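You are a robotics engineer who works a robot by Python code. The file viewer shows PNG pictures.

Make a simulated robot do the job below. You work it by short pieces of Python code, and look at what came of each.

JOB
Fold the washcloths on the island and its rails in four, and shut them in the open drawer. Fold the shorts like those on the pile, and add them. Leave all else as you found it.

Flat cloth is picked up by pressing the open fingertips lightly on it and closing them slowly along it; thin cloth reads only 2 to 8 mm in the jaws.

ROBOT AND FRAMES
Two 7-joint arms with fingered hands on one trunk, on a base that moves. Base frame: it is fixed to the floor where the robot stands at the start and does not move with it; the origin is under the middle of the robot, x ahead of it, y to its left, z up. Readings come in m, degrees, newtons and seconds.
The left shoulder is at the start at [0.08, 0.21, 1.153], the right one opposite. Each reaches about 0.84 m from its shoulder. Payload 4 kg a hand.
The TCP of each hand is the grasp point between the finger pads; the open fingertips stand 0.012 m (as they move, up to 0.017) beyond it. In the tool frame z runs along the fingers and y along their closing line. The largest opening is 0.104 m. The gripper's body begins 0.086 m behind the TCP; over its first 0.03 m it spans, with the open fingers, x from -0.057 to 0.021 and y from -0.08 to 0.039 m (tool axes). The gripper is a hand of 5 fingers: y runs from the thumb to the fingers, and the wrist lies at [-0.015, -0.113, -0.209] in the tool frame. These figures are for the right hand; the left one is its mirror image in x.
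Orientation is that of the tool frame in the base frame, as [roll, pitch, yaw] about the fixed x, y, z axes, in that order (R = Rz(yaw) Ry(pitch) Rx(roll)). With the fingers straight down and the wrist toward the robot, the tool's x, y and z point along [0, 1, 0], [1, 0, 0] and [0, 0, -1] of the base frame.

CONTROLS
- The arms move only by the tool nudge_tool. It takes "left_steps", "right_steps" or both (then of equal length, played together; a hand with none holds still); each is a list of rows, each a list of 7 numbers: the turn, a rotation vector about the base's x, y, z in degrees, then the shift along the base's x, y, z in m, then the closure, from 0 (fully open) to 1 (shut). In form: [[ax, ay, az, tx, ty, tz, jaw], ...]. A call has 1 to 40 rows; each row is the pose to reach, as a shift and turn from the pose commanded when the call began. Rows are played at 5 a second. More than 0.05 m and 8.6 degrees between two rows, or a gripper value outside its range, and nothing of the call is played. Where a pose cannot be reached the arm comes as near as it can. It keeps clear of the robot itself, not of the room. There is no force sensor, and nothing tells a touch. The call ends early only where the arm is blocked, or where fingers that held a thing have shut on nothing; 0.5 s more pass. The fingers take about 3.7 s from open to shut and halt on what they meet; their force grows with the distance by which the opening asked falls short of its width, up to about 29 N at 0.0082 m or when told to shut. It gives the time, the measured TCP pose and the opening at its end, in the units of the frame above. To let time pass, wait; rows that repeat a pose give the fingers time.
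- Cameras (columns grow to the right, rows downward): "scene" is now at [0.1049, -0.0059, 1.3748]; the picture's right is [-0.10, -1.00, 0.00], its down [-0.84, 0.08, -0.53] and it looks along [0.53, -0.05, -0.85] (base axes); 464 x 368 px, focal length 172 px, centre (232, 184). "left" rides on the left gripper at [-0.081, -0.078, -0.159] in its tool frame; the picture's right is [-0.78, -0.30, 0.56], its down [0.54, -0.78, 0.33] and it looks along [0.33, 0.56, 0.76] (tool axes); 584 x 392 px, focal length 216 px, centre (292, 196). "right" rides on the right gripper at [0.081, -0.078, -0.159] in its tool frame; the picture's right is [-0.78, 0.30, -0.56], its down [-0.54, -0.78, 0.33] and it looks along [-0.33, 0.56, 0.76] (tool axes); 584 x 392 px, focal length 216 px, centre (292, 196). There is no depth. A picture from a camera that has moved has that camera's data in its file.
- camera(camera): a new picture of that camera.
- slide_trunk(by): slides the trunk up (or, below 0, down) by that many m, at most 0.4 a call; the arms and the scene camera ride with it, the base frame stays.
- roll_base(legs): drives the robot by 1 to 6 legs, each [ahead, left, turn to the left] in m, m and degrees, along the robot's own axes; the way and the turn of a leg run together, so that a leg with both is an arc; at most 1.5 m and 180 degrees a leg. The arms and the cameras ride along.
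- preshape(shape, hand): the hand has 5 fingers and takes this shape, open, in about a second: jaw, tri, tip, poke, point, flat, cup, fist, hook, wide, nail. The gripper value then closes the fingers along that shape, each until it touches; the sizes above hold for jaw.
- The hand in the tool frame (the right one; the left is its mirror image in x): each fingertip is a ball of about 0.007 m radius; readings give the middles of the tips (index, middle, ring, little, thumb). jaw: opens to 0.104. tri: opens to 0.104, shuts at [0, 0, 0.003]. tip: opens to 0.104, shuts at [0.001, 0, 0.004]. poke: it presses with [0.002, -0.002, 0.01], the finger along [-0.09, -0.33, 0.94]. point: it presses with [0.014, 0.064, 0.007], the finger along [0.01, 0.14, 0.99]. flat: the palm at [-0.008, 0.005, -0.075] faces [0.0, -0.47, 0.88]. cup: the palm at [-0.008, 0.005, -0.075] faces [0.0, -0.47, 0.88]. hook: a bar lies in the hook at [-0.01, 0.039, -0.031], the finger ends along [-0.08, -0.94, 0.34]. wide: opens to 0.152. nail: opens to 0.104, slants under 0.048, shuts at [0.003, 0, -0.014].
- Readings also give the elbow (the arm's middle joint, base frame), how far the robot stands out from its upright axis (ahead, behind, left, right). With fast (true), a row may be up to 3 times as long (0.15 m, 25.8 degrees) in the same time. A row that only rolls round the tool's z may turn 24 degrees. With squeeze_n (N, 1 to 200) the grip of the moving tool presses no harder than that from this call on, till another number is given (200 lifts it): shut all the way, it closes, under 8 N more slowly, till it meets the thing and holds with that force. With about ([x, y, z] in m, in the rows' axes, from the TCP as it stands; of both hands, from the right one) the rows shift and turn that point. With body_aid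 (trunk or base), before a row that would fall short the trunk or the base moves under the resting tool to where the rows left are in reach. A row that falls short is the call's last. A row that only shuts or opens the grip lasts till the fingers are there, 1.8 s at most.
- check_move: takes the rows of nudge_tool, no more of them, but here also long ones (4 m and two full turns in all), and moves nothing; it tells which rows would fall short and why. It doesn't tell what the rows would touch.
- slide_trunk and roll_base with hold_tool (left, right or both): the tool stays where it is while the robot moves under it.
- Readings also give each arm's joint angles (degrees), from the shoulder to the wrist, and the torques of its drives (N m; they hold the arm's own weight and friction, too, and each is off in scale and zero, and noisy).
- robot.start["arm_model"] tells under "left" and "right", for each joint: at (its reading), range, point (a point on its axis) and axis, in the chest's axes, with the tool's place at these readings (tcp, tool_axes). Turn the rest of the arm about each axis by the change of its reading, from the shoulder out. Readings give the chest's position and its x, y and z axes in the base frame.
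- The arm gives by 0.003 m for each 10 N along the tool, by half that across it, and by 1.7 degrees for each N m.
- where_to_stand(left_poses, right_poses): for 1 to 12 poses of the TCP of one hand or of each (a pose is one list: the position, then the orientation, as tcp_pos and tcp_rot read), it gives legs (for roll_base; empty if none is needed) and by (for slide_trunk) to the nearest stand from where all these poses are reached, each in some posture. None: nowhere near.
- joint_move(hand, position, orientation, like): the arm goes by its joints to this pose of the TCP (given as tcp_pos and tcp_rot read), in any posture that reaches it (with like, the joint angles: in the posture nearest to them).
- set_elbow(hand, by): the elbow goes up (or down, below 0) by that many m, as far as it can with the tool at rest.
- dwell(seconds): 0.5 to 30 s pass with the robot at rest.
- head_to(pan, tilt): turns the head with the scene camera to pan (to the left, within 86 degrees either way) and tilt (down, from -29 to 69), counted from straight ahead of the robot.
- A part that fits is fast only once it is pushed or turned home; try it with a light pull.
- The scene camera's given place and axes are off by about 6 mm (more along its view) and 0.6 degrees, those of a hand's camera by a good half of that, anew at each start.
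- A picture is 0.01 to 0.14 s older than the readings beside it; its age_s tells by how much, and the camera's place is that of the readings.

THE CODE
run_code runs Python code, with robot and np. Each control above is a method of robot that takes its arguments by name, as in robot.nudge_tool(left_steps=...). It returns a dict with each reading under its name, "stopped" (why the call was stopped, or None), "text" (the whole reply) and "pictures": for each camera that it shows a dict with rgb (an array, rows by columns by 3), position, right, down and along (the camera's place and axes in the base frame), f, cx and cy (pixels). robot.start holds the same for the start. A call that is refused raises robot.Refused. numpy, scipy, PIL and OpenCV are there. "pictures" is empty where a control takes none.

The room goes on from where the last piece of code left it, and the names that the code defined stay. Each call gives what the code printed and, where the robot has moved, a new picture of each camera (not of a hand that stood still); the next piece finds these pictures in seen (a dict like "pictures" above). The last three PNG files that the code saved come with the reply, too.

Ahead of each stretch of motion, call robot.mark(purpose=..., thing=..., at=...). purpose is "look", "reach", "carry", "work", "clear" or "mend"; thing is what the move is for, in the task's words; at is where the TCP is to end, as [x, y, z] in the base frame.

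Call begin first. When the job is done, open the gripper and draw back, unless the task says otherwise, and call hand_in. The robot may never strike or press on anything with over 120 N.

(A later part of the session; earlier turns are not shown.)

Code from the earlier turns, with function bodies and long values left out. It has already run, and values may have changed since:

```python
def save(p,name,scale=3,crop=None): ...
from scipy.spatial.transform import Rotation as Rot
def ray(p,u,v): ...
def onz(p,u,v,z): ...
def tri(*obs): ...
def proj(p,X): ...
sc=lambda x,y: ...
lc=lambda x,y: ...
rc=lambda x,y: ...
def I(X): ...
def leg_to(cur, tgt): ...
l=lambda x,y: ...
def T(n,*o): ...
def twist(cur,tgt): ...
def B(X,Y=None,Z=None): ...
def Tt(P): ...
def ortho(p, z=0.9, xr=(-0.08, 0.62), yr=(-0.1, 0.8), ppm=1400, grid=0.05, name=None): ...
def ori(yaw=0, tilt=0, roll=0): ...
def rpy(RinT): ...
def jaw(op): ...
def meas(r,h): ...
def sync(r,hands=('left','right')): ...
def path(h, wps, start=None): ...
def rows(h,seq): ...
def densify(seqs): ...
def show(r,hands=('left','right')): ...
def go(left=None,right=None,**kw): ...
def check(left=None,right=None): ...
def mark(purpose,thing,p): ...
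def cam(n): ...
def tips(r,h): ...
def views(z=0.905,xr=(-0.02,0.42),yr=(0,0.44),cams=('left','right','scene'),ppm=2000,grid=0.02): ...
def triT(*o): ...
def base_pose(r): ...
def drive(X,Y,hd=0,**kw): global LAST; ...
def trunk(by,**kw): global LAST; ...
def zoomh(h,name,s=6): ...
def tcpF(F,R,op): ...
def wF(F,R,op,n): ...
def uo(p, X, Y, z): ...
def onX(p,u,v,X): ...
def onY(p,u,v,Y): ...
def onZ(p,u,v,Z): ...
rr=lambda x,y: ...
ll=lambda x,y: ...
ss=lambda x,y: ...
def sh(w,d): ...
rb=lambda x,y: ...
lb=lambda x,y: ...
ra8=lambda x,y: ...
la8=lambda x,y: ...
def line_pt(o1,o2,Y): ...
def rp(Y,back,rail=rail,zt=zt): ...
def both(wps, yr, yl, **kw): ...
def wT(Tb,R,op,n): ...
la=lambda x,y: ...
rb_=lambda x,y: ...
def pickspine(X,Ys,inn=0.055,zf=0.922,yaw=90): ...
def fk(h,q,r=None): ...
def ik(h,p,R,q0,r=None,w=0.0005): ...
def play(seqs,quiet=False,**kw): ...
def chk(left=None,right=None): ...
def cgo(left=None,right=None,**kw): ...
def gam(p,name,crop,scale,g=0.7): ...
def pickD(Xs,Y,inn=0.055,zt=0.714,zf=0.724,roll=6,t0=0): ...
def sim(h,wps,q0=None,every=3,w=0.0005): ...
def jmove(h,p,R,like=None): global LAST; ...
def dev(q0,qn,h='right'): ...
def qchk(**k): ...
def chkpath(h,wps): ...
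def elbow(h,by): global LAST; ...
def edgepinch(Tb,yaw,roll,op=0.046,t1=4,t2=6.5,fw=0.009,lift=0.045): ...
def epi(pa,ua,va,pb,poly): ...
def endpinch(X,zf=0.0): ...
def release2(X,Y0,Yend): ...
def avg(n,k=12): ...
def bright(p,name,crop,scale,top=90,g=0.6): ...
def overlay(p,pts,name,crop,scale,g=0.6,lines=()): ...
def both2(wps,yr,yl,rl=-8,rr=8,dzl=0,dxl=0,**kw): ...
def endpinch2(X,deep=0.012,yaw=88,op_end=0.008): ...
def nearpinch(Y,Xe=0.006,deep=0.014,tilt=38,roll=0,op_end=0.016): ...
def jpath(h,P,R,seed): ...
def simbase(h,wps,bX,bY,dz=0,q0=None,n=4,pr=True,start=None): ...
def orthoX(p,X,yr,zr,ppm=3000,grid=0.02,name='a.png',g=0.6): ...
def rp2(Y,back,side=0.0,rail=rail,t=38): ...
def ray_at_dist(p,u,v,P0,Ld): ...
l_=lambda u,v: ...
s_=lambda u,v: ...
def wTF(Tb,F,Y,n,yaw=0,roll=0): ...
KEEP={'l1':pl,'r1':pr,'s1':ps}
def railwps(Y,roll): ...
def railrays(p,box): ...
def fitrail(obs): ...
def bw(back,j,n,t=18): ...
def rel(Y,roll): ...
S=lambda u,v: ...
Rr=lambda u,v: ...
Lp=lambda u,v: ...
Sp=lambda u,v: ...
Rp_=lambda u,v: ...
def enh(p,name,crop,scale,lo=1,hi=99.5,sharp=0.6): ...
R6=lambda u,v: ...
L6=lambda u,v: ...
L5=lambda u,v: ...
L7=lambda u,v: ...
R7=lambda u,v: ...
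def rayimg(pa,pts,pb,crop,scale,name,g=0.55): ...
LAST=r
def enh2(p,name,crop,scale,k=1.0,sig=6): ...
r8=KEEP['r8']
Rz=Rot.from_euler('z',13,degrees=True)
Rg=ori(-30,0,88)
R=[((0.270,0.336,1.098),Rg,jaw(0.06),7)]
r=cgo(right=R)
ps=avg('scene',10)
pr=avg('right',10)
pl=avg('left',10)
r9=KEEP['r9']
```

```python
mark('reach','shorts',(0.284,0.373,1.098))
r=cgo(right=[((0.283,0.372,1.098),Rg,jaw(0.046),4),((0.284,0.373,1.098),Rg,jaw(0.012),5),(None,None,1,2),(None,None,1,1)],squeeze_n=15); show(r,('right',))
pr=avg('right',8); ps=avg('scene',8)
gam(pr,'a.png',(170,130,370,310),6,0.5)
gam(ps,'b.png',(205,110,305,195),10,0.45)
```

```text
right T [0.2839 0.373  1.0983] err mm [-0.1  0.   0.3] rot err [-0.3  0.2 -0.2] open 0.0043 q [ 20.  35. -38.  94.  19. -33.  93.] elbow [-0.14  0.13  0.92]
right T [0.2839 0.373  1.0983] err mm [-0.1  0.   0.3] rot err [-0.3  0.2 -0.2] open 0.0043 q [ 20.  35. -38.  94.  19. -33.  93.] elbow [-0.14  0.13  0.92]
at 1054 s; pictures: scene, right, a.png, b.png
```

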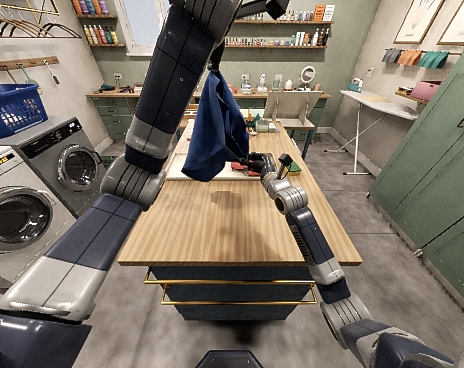

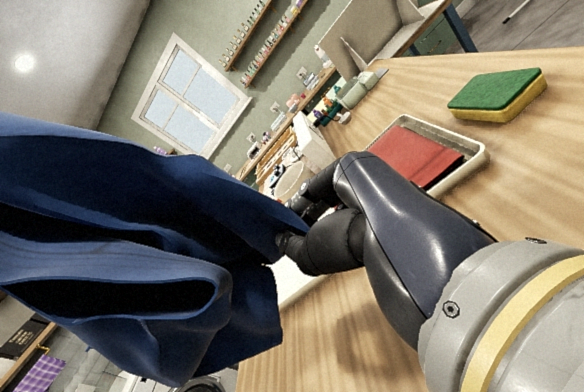

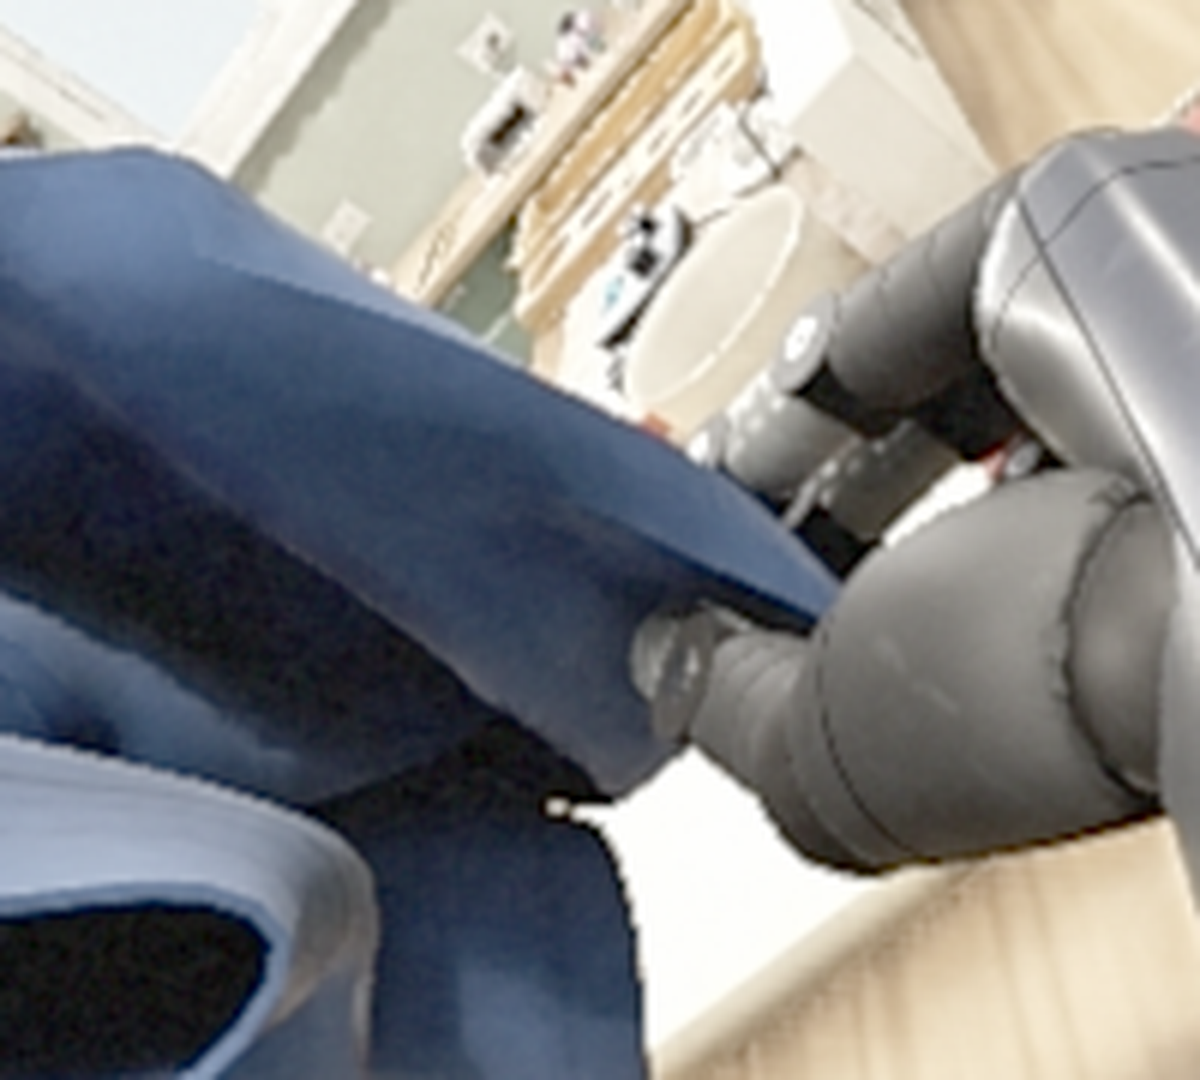

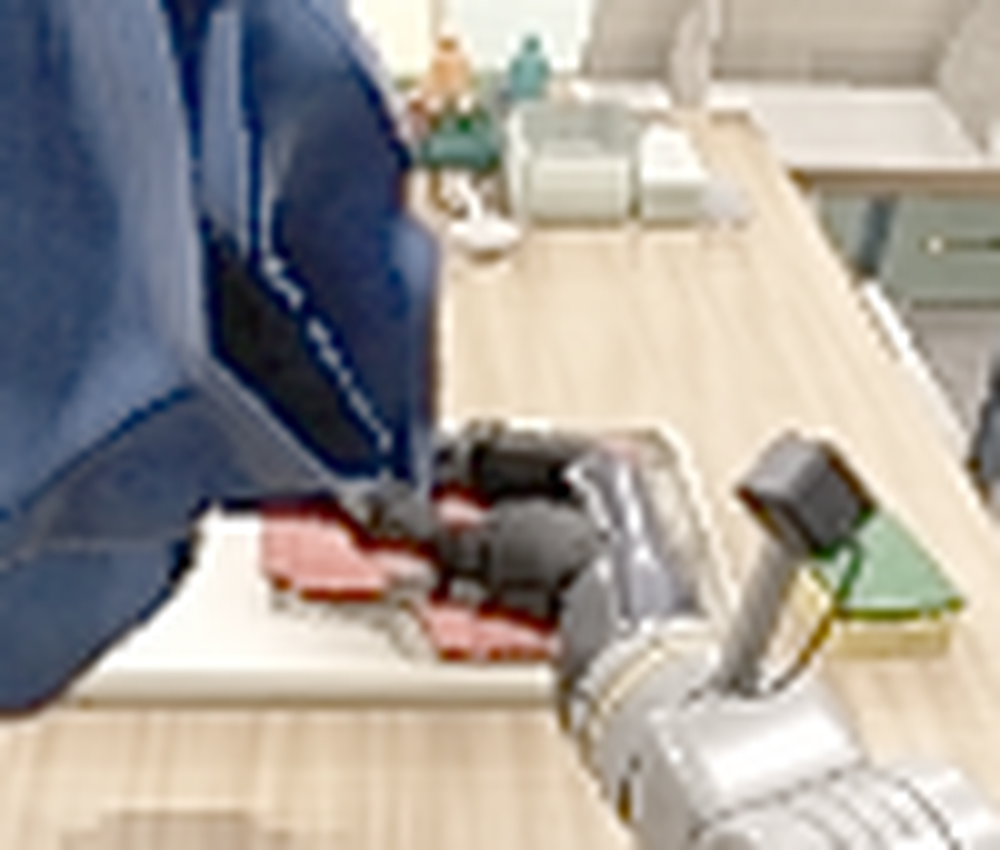

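```python
Lp=[np.array(x) for x in [(0.25,0.475,1.355),(0.243,0.505,1.335),(0.235,0.53,1.31)]]
Rp=[Lp[0]+[0.02,-0.175,-0.205],Lp[1]+[0.01,-0.255,-0.09],Lp[2]+[0.0,-0.268,0.035]]
L=[(Lp[0],ori(12,38,-10),None,5),(Lp[1],ori(6,38,-10),None,5),(Lp[2],ori(0,38,-10),None,5)]
R=[(Rp[0],ori(-18,14,60),None,5),(Rp[1],ori(-8,28,33),None,5),(Rp[2],ori(0,38,8),None,5)]
a,b=path('left',L),path('right',R)
print([round(float(np.linalg.norm(x[0]-y[0])),3) for x,y in zip(a,b)])
sim('right',R,every=3); sim('left',L,every=5)
mark('work','shorts',Rp[2])
r=cgo(left=L,right=R); show(r)
ps=avg('scene',12); pr=avg('right',12); pl=avg('left',12)
gam(ps,'a.png',(150,50,330,220),6,0.5)
gam(pr,'b.png',(0,130,340,392),3.5,0.5)
gam(pl,'c.png',(250,130,584,392),3.5,0.5)
```

```text
[0.282, 0.278, 0.274, 0.272, 0.27, 0.269, 0.269, 0.27, 0.272, 0.271, 0.267, 0.265, 0.266, 0.269, 0.27]
[0.28 0.33 1.12] [ 32.  48. -45.  96.  38. -45.  74.] 0.0 elb [-0.11  0.07  0.97] wr [0.09 0.2  1.15]
[0.27 0.29 1.17] [ 39.  63. -45.  95.  51. -57.  60.] 0.0 elb [-0.09  0.03  1.03] wr [0.08 0.15 1.23]
[0.26 0.25 1.22] [ 42.  77. -44.  93.  55. -66.  51.] 0.0 elb [-0.08 -0.    1.1 ] wr [0.06 0.14 1.31]
[0.24 0.25 1.29] [ 40.  92. -43.  91.  54. -73.  48.] 0.0 elb [-0.07 -0.    1.17] wr [0.04 0.18 1.39]
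[0.24 0.26 1.34] [ 37. 104. -46.  88.  51. -78.  45.] 0.0 elb [-0.06  0.01  1.23] wr [0.02 0.22 1.44]
[0.25 0.48 1.36] [ -2.  94. -28.  79.   3. -98.  36.] 0.0 elb [0.01 0.62 1.18] wr [0.03 0.48 1.45]
[0.24 0.5  1.34] [  4.  88. -23.  87.  10. -96.  30.] 0.0 elb [0.01 0.65 1.15] wr [0.02 0.53 1.43]
[0.24 0.53 1.31] [  9.  82. -18.  93.  18. -94.  24.] 0.0 elb [0.   0.67 1.11] wr [0.02 0.58 1.4 ]
left T [0.2347 0.5313 1.3104] err mm [-0.3  1.3  0.4] rot err [-0.1  0.   0.1] open 0.0015 q [ 10.  82. -18.  94.  18. -95.  25.] elbow [0.   0.68 1.12]
right T [0.2355 0.262  1.3448] err mm [ 0.5 -0.  -0.2] rot err [-0.2 -0.1  0.1] open 0.004 q [ 37. 104. -45.  89.  51. -78.  45.] elbow [-0.06  0.01  1.23]
left T [0.2347 0.5313 1.3104] err mm [-0.3  1.3  0.4] rot err [-0.1  0.   0.1] open 0.0015 q [ 10.  82. -18.  94.  18. -95.  25.] elbow [0.   0.68 1.12]
right T [0.2355 0.262  1.3448] err mm [ 0.5 -0.  -0.2] rot err [-0.2 -0.1  0.1] open 0.004 q [ 37. 104. -45.  89.  51. -78.  45.] elbow [-0.06  0.01  1.23]
at 1062 s; pictures: scene, right, left, a.png, b.png, c.png
```

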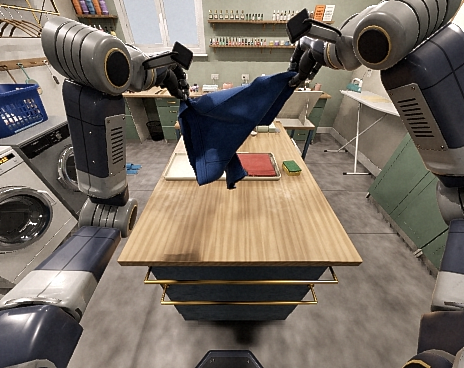

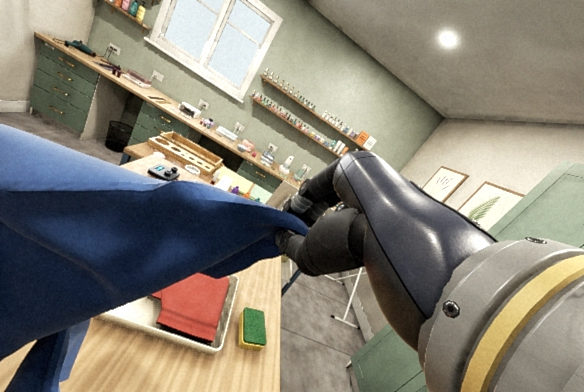

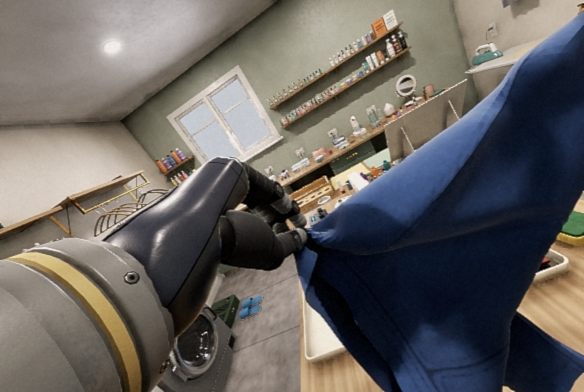

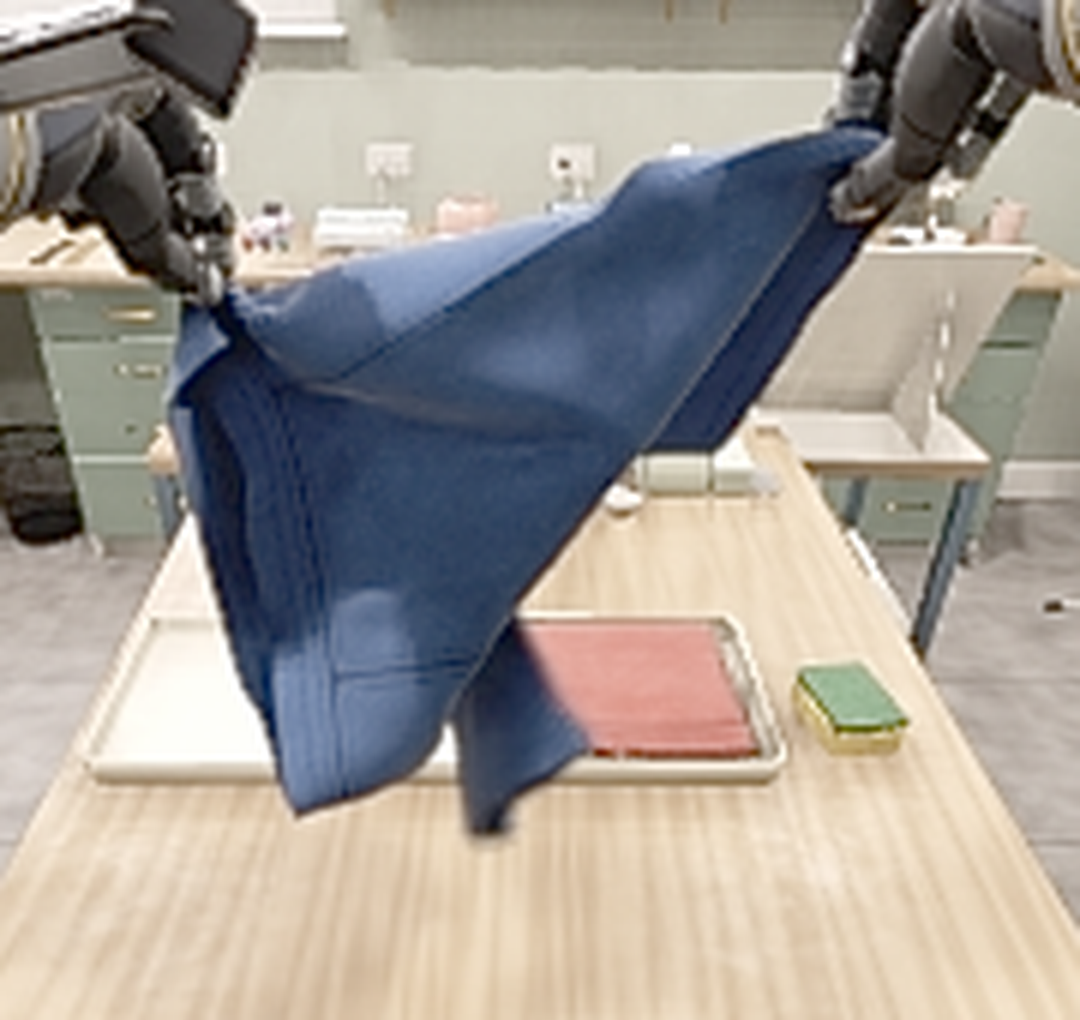

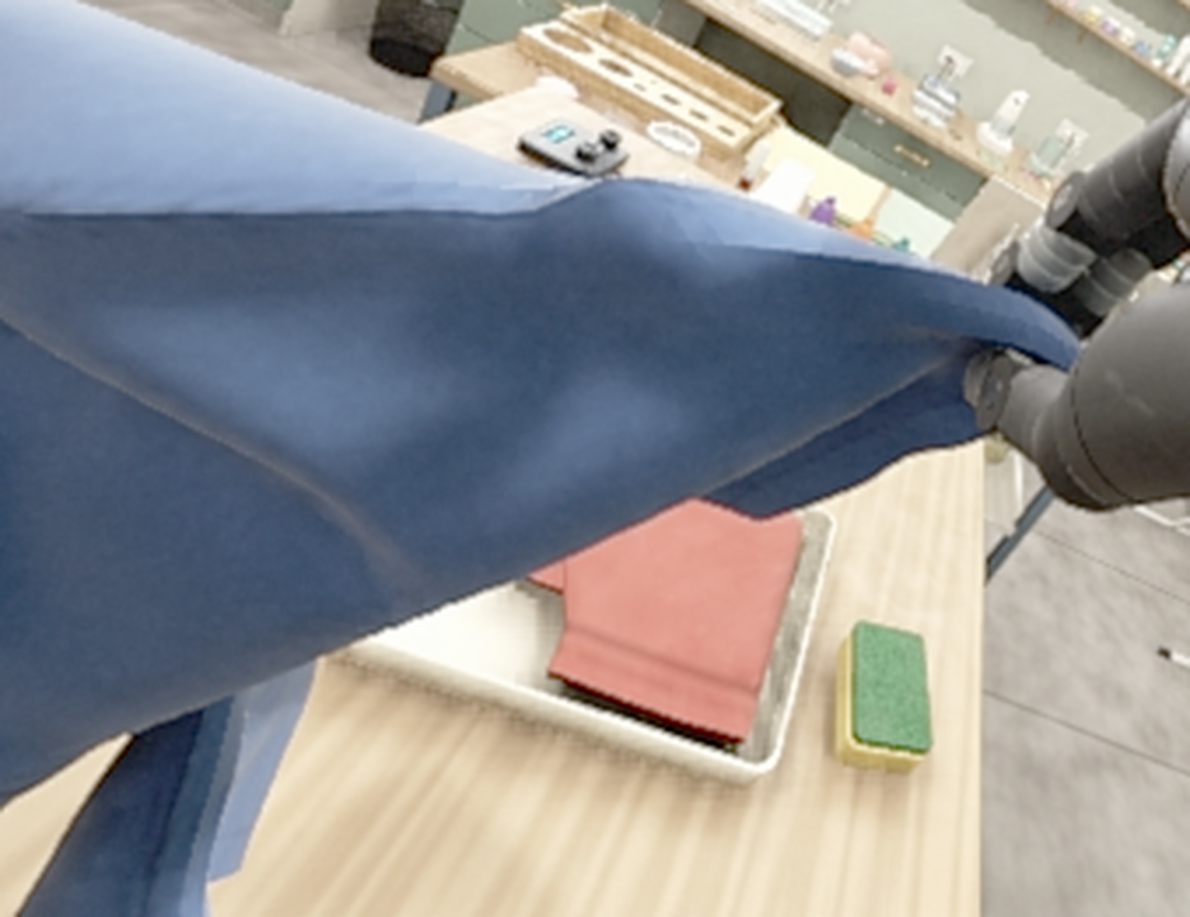

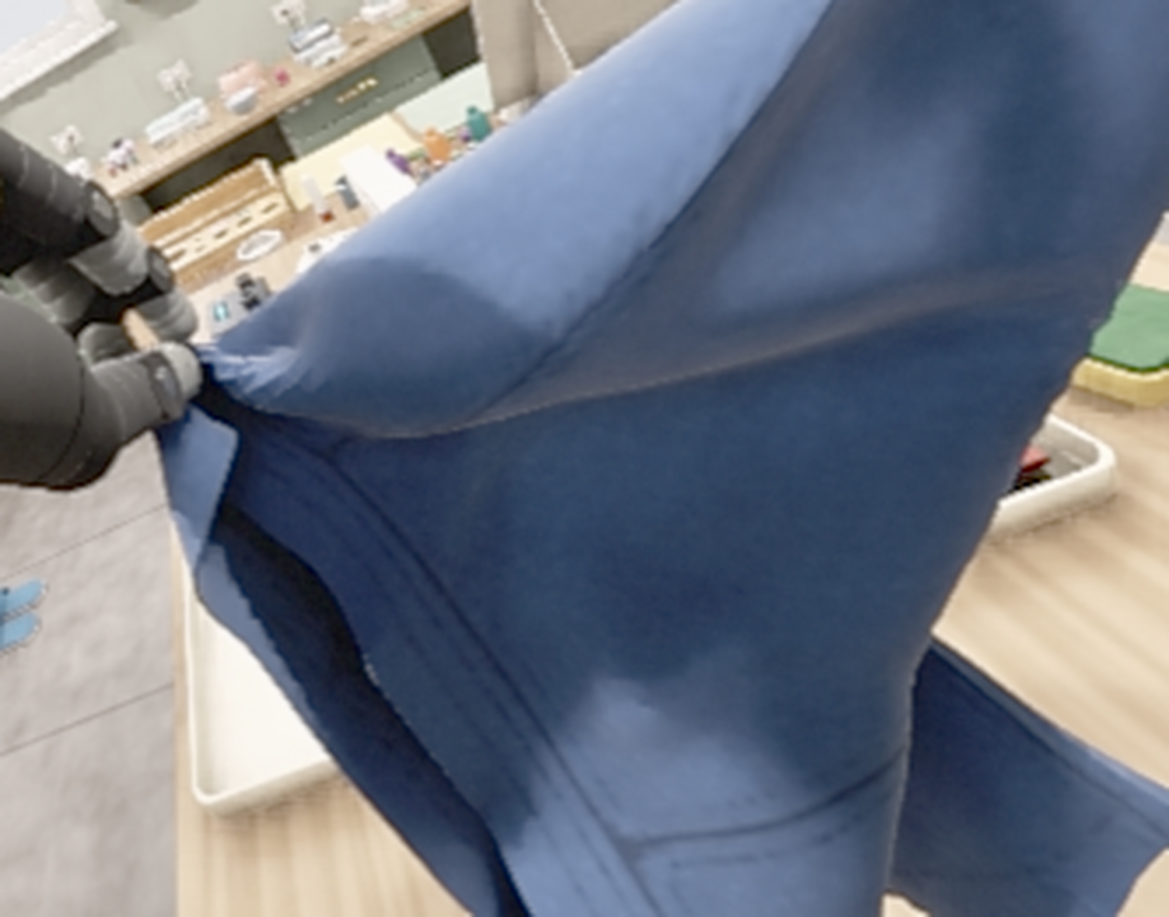

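```python
KEEP['s10'],KEEP['r10'],KEEP['l10']=ps,pr,pl
R=[((0.23,0.32,1.42),ori(0,44,-2),None,5),((0.225,0.39,1.48),ori(0,50,-10),None,5),(None,None,None,2),(None,None,None,8)]
L=[((0.23,0.55,1.285),ori(0,38,-18),None,5),((0.22,0.515,1.245),ori(0,36,-28),None,5),((0.22,0.517,1.245),ori(0,36,-30),jaw(0.03),2),((0.19,0.585,1.245),ori(3,30,-42),jaw(0.05),3),((0.16,0.60,1.12),ori(12,10,-75),jaw(0.06),5)]
a,b=path('left',L),path('right',R)
print([round(float(np.linalg.norm(x[0]-y[0])),3) for x,y in zip(a,b)])
sim('right',R,every=5); sim('left',L+[((0.21,0.42,1.04),ori(20,0,-95),None,6)],every=3)
for x,y in zip(a[:12:2],b[:12:2]):
    cl=x[0]+x[1].apply([-0.081,-0.078,-0.159]); cr=y[0]+y[1].apply([0.081,-0.078,-0.159]); print(np.linalg.norm(cl-cr).round(3),np.linalg.norm(cl-y[0]).round(3))
print(chk(L,R))
```

```text
[0.269, 0.268, 0.267, 0.267, 0.267, 0.263, 0.26, 0.261, 0.264, 0.266, 0.266, 0.267, 0.276, 0.294, 0.307, 0.322, 0.35, 0.382, 0.41, 0.422]
[0.23 0.32 1.42] [ 24. 119. -53.  77.  44. -84.  48.] 0.0 elb [-0.05  0.08  1.31] wr [0.   0.31 1.49]
[0.22 0.39 1.48] [  0. 124. -58.  61.  25. -89.  42.] 0.0 elb [-0.03  0.18  1.33] wr [-0.01  0.41  1.53]
[0.22 0.39 1.48] [  0. 124. -58.  61.  25. -89.  42.] 0.0 elb [-0.03  0.18  1.33] wr [-0.01  0.41  1.53]
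[0.22 0.39 1.48] [  0. 124. -58.  61.  25. -89.  42.] 0.0 elb [-0.03  0.18  1.33] wr [-0.01  0.41  1.53]
[0.23 0.54 1.3 ] [ 12.  78. -15.  96.  23. -92.  23.] 0.0 elb [-0.01  0.68  1.09] wr [0.02 0.61 1.38]
[0.23 0.55 1.28] [ 13.  72. -12.  99.  27. -90.  22.] 0.0 elb [-0.02  0.68  1.07] wr [0.02 0.63 1.36]
[0.22 0.52 1.25] [ 10.  65. -11. 103.  28. -87.  24.] 0.0 elb [-0.03  0.67  1.03] wr [0.02 0.62 1.33]
[0.22 0.52 1.25] [ 10.  64.  -9. 102.  31. -86.  24.] 0.0 elb [-0.03  0.67  1.03] wr [0.03 0.63 1.32]
[0.19 0.58 1.25] [ 18.  62.   2. 102.  47. -93.  23.] 0.0 elb [-0.04  0.7   1.02] wr [0.01 0.73 1.31]
[0.17 0.6  1.18] [ 17.  45.  12. 107.  57. -91.  29.] 0.0 elb [-0.1   0.67  0.95] wr [0.   0.76 1.22]
[0.16 0.59 1.1 ] [ 12.  27.  18. 106.  65. -80.  29.] 0.0 elb [-0.17  0.64  0.9 ] wr [0.   0.76 1.11]
[0.2  0.47 1.05] [ -7.  15.  10. 103.  60. -46.  34.] 0.0 elb [-0.23  0.61  0.88] wr [0.03 0.63 1.04]
[0.21 0.42 1.04] [-14.  14.   8.  98.  59. -31.  39.] 0.0 elb [-0.24  0.6   0.88] wr [0.03 0.58 1.01]
0.158 0.279
0.154 0.273
0.154 0.268
0.156 0.257
0.17 0.253
0.171 0.257
True
at 1062 s; pictures: scene
```

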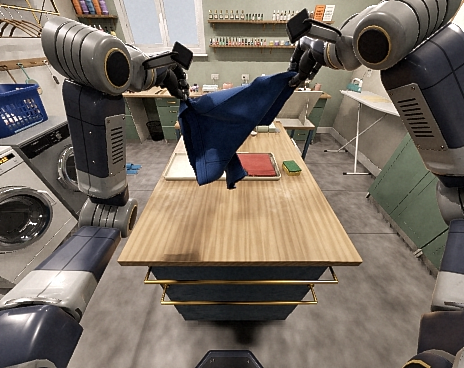

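```python
R=[((0.23,0.315,1.415),ori(0,44,0),None,5),((0.225,0.37,1.47),ori(0,50,-6),None,5),(None,None,None,2),(None,None,None,8)]
L=[((0.23,0.545,1.28),ori(0,38,-18),None,5),((0.22,0.50,1.24),ori(0,36,-28),None,5),((0.22,0.502,1.24),ori(0,36,-30),jaw(0.03),2),((0.195,0.57,1.245),ori(3,30,-42),jaw(0.05),3),((0.175,0.575,1.12),ori(14,10,-72),jaw(0.06),5)]
mark('reach','shorts',(0.21,0.42,1.04))
r=cgo(left=L,right=R); show(r)
r=robot.dwell(seconds=1.0); LAST=r
ps=avg('scene',12); pr=avg('right',12); pl=avg('left',12)
gam(ps,'a.png',(170,15,310,200),6,0.5)
gam(pl,'b.png',(250,60,584,392),3.5,0.5)
```

```text
left T [0.1748 0.5756 1.1198] err mm [-0.2  0.6 -0.2] rot err [0.1 0.1 0. ] open 0.059 q [ 11.  32.  14. 108.  56. -82.  33.] elbow [-0.15  0.65  0.91]
right T [0.2244 0.3709 1.4704] err mm [-0.6  0.9  0.4] rot err [-0.1 -0.1  0. ] open 0.004 q [-17. 105. -19.  69. -15. -92.  16.] elbow [-0.    0.28  1.23]
left T [0.1748 0.5756 1.1198] err mm [-0.2  0.6 -0.2] rot err [0.1 0.1 0. ] open 0.059 q [ 11.  32.  14. 108.  56. -82.  33.] elbow [-0.15  0.65  0.91]
right T [0.2244 0.3709 1.4704] err mm [-0.6  0.9  0.4] rot err [-0.1 -0.1  0. ] open 0.004 q [-17. 105. -19.  69. -15. -92.  16.] elbow [-0.    0.28  1.23]
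at 1077 s; pictures: scene, right, left, a.png, b.png
```

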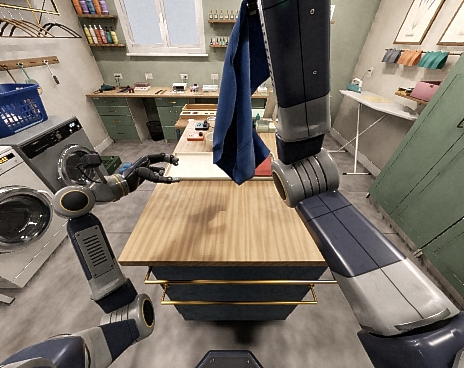

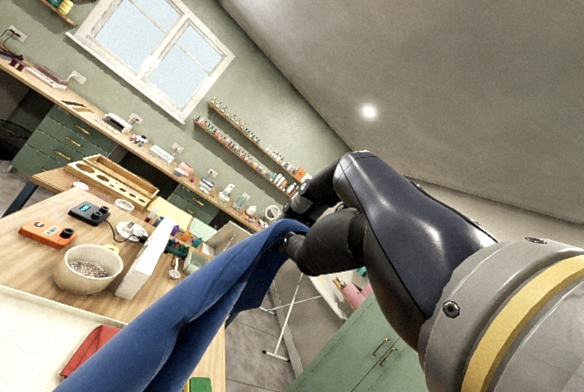

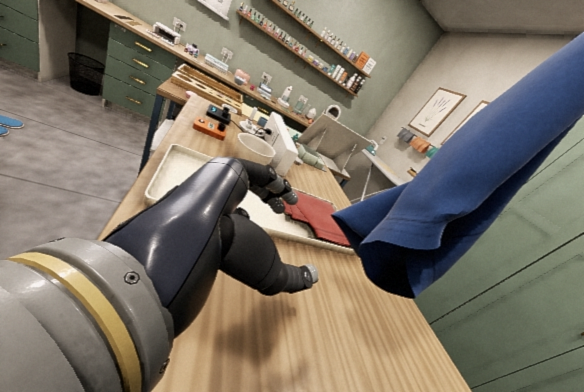

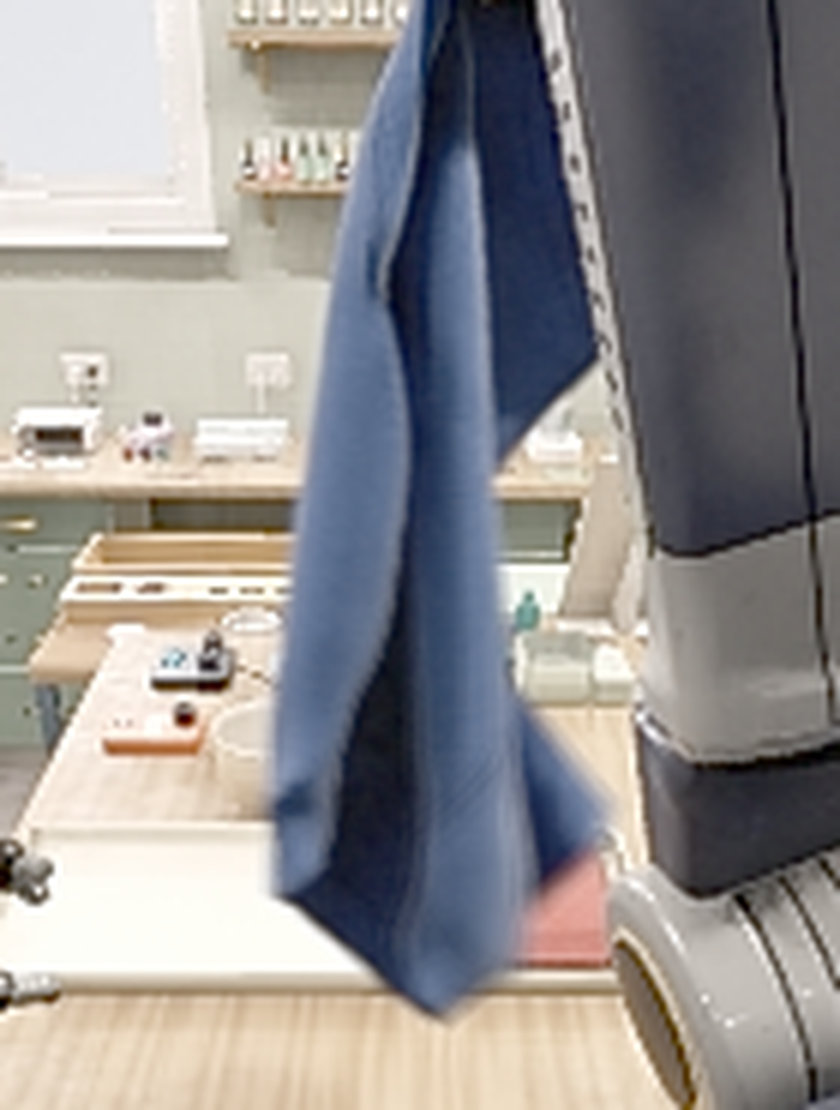

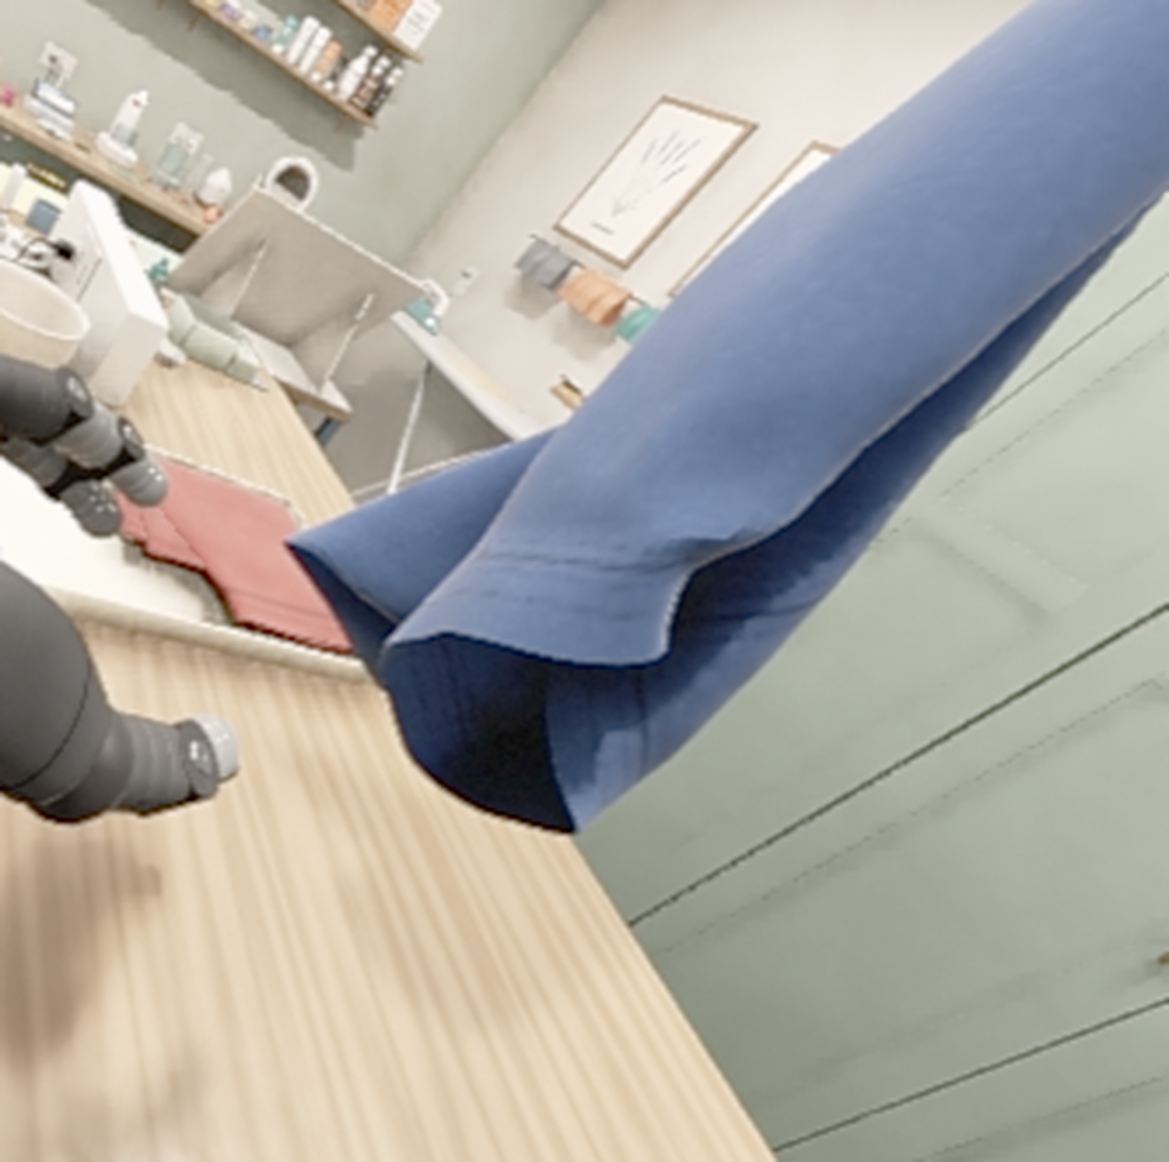

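```python
import time
time.sleep(1.5)
ps=avg('scene',20); pl=avg('left',20); pr=avg('right',12)
enh2(pl,'a.png',(325,160,500,305),7,k=1.0,sig=6)
gam(pl,'b.png',(325,160,500,305),7,0.4)
gam(ps,'c.png',(205,110,280,195),12,0.45)
```

```text
at 1077 s; pictures: a.png, b.png, c.png
```

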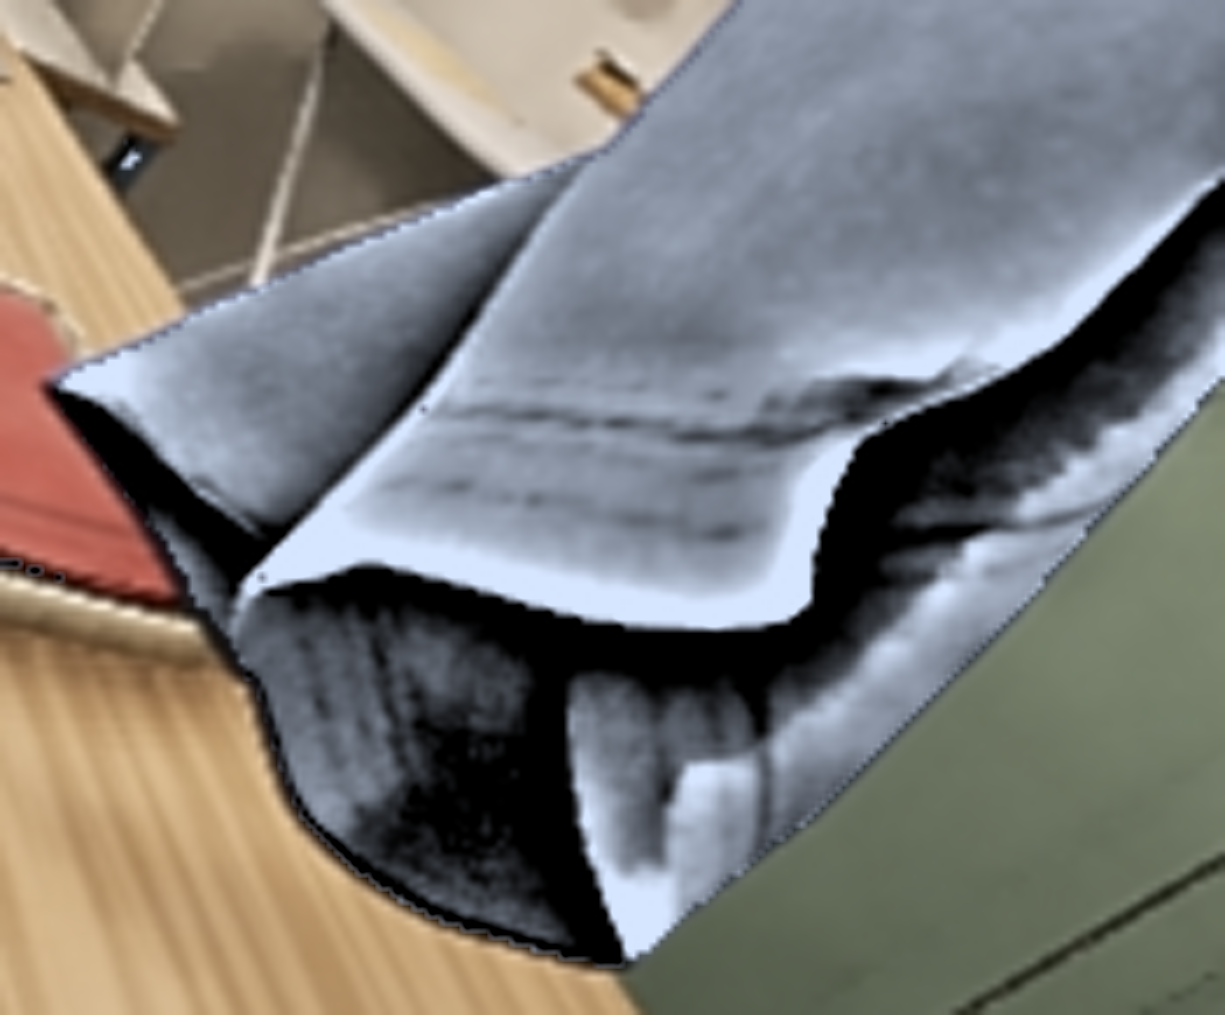

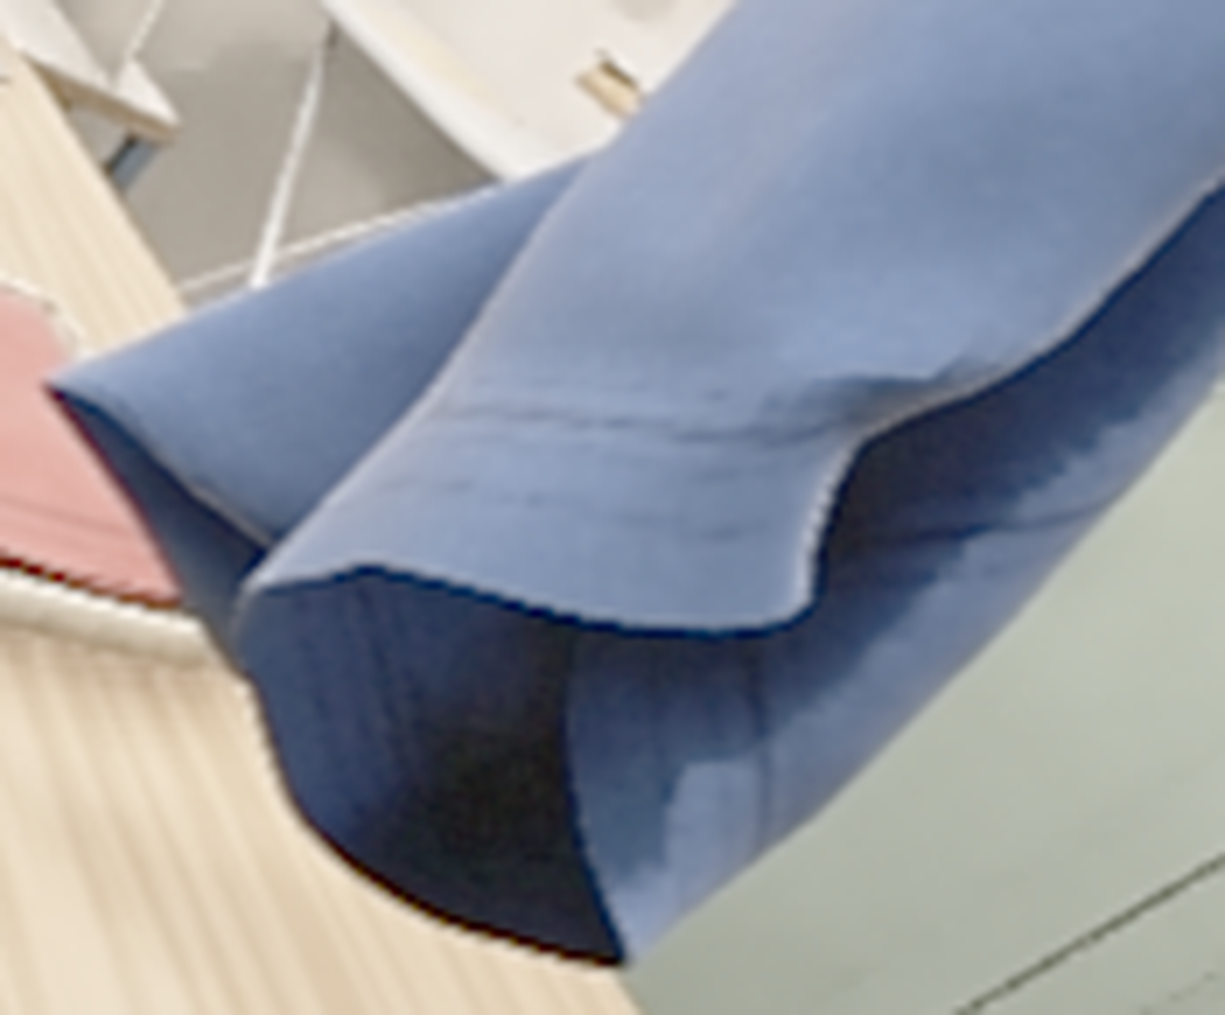

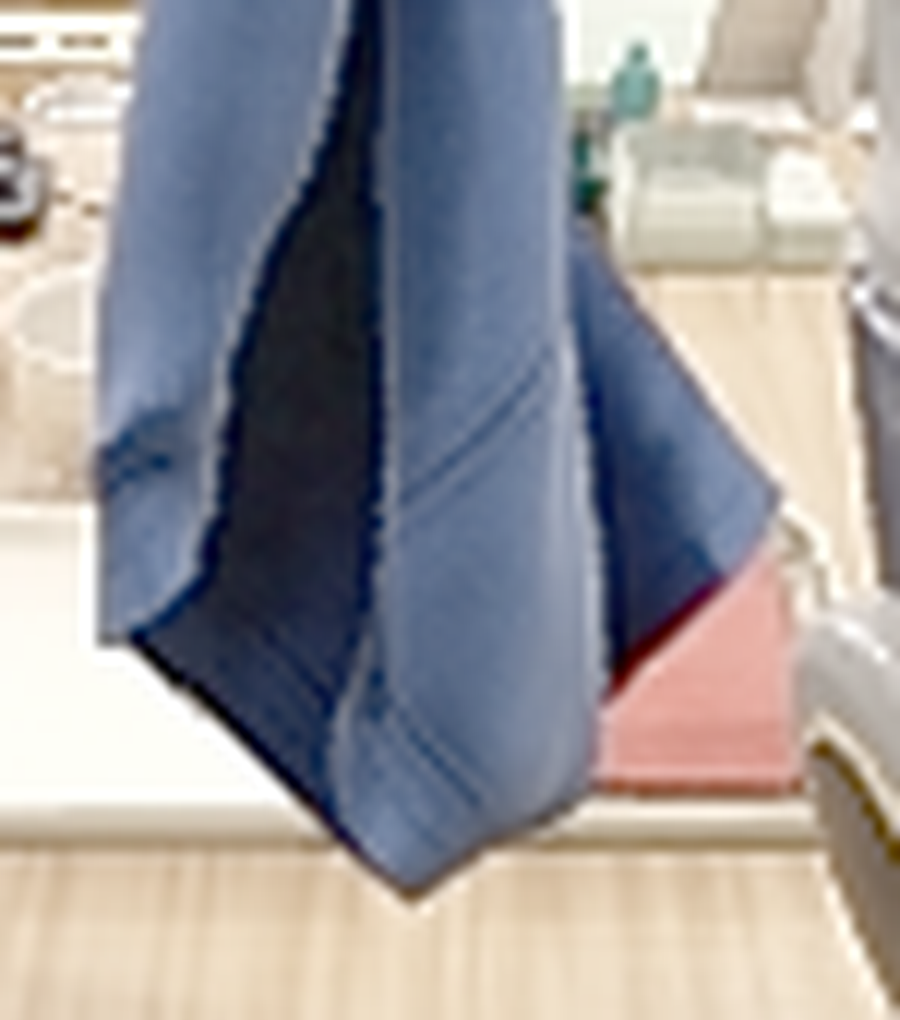

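```python
KEEP['s11'],KEEP['l11'],KEEP['r11']=ps,pl,pr
fl=lambda x,y:(325+x/7,160+y/7); fs=lambda x,y:(205+x/12,110+y/12)
print('bottom',triT((pl,*fl(625,965)),(ps,*fs(412,900))))
print('A?',triT((pl,*fl(812,605)),(ps,*fs(195,590))))
print('A band',triT((pl,*fl(860,440)),(ps,*fs(215,420))))
print('left corner',triT((pl,*fl(370,568)),(ps,*fs(105,640))))
print('leg tip',triT((pl,*fl(50,385)),(ps,*fs(780,495))))
print('cseam',epi(ps,*fs(405,505),pl,[fl(880,525),fl(1090,510)]),epi(pl,*fl(1085,510),ps,[fs(405,505),fs(545,365)]))
print('bandseam',epi(pl,*fl(762,830),ps,[fs(380,690),fs(485,805)]),epi(pl,*fl(762,740),ps,[fs(380,690),fs(485,805)]))
print('near edge',epi(pl,*fl(570,780),ps,[fs(412,900),fs(330,790),fs(250,740),fs(135,635)]),epi(pl,*fl(568,660),ps,[fs(412,900),fs(330,790),fs(250,740),fs(135,635)]))
for q in [(480,925),(360,870),(290,800),(250,680)]:
    print('far edge',q,epi(pl,*fl(*q),ps,[fs(412,900),fs(330,800),fs(250,740),fs(135,635)]))
print(Tt(pl['position']))
```

```text
bottom (array([0.149, 0.39 , 1.092]), [0.003, 0.003])
A? (array([0.156, 0.442, 1.173]), [0.0008, 0.0008])
A band (array([0.175, 0.437, 1.198]), [0.0073, 0.0073])
left corner (array([0.19 , 0.468, 1.135]), [0.003, 0.003])
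leg tip (array([0.563, 0.211, 0.943]), [0.0238, 0.0238])
cseam (array([0.175, 0.394, 1.185]), 0.0001) (array([0.167, 0.387, 1.199]), 0.0002)
bandseam (array([0.157, 0.385, 1.127]), 0.0001) (array([0.163, 0.399, 1.141]), 0.0002)
near edge (array([0.165, 0.424, 1.12 ]), 0.0001) (array([0.168, 0.447, 1.142]), 0.0001)
far edge (480, 925) (array([0.169, 0.392, 1.075]), 0.0001)
far edge (360, 870) (array([0.191, 0.392, 1.057]), 0.0001)
far edge (290, 800) (array([0.209, 0.398, 1.054]), 0.0001)
far edge (250, 680) (array([0.221, 0.421, 1.073]), 0.0)
[0.0491 0.6739 1.2304]
at 1077 s; pictures: none, as the robot has not moved
```

```python
pr=avg('right',25)
enh2(pr,'a.png',(50,205,320,392),4.5,k=1.3,sig=5)
enh2(ps,'b.png',(205,0,280,190),6.5,k=1.3,sig=2.5)
enh2(pl,'c.png',(400,30,584,260),5.5,k=1.6,sig=4)
```

```text
at 1077 s; pictures: a.png, b.png, c.png
```

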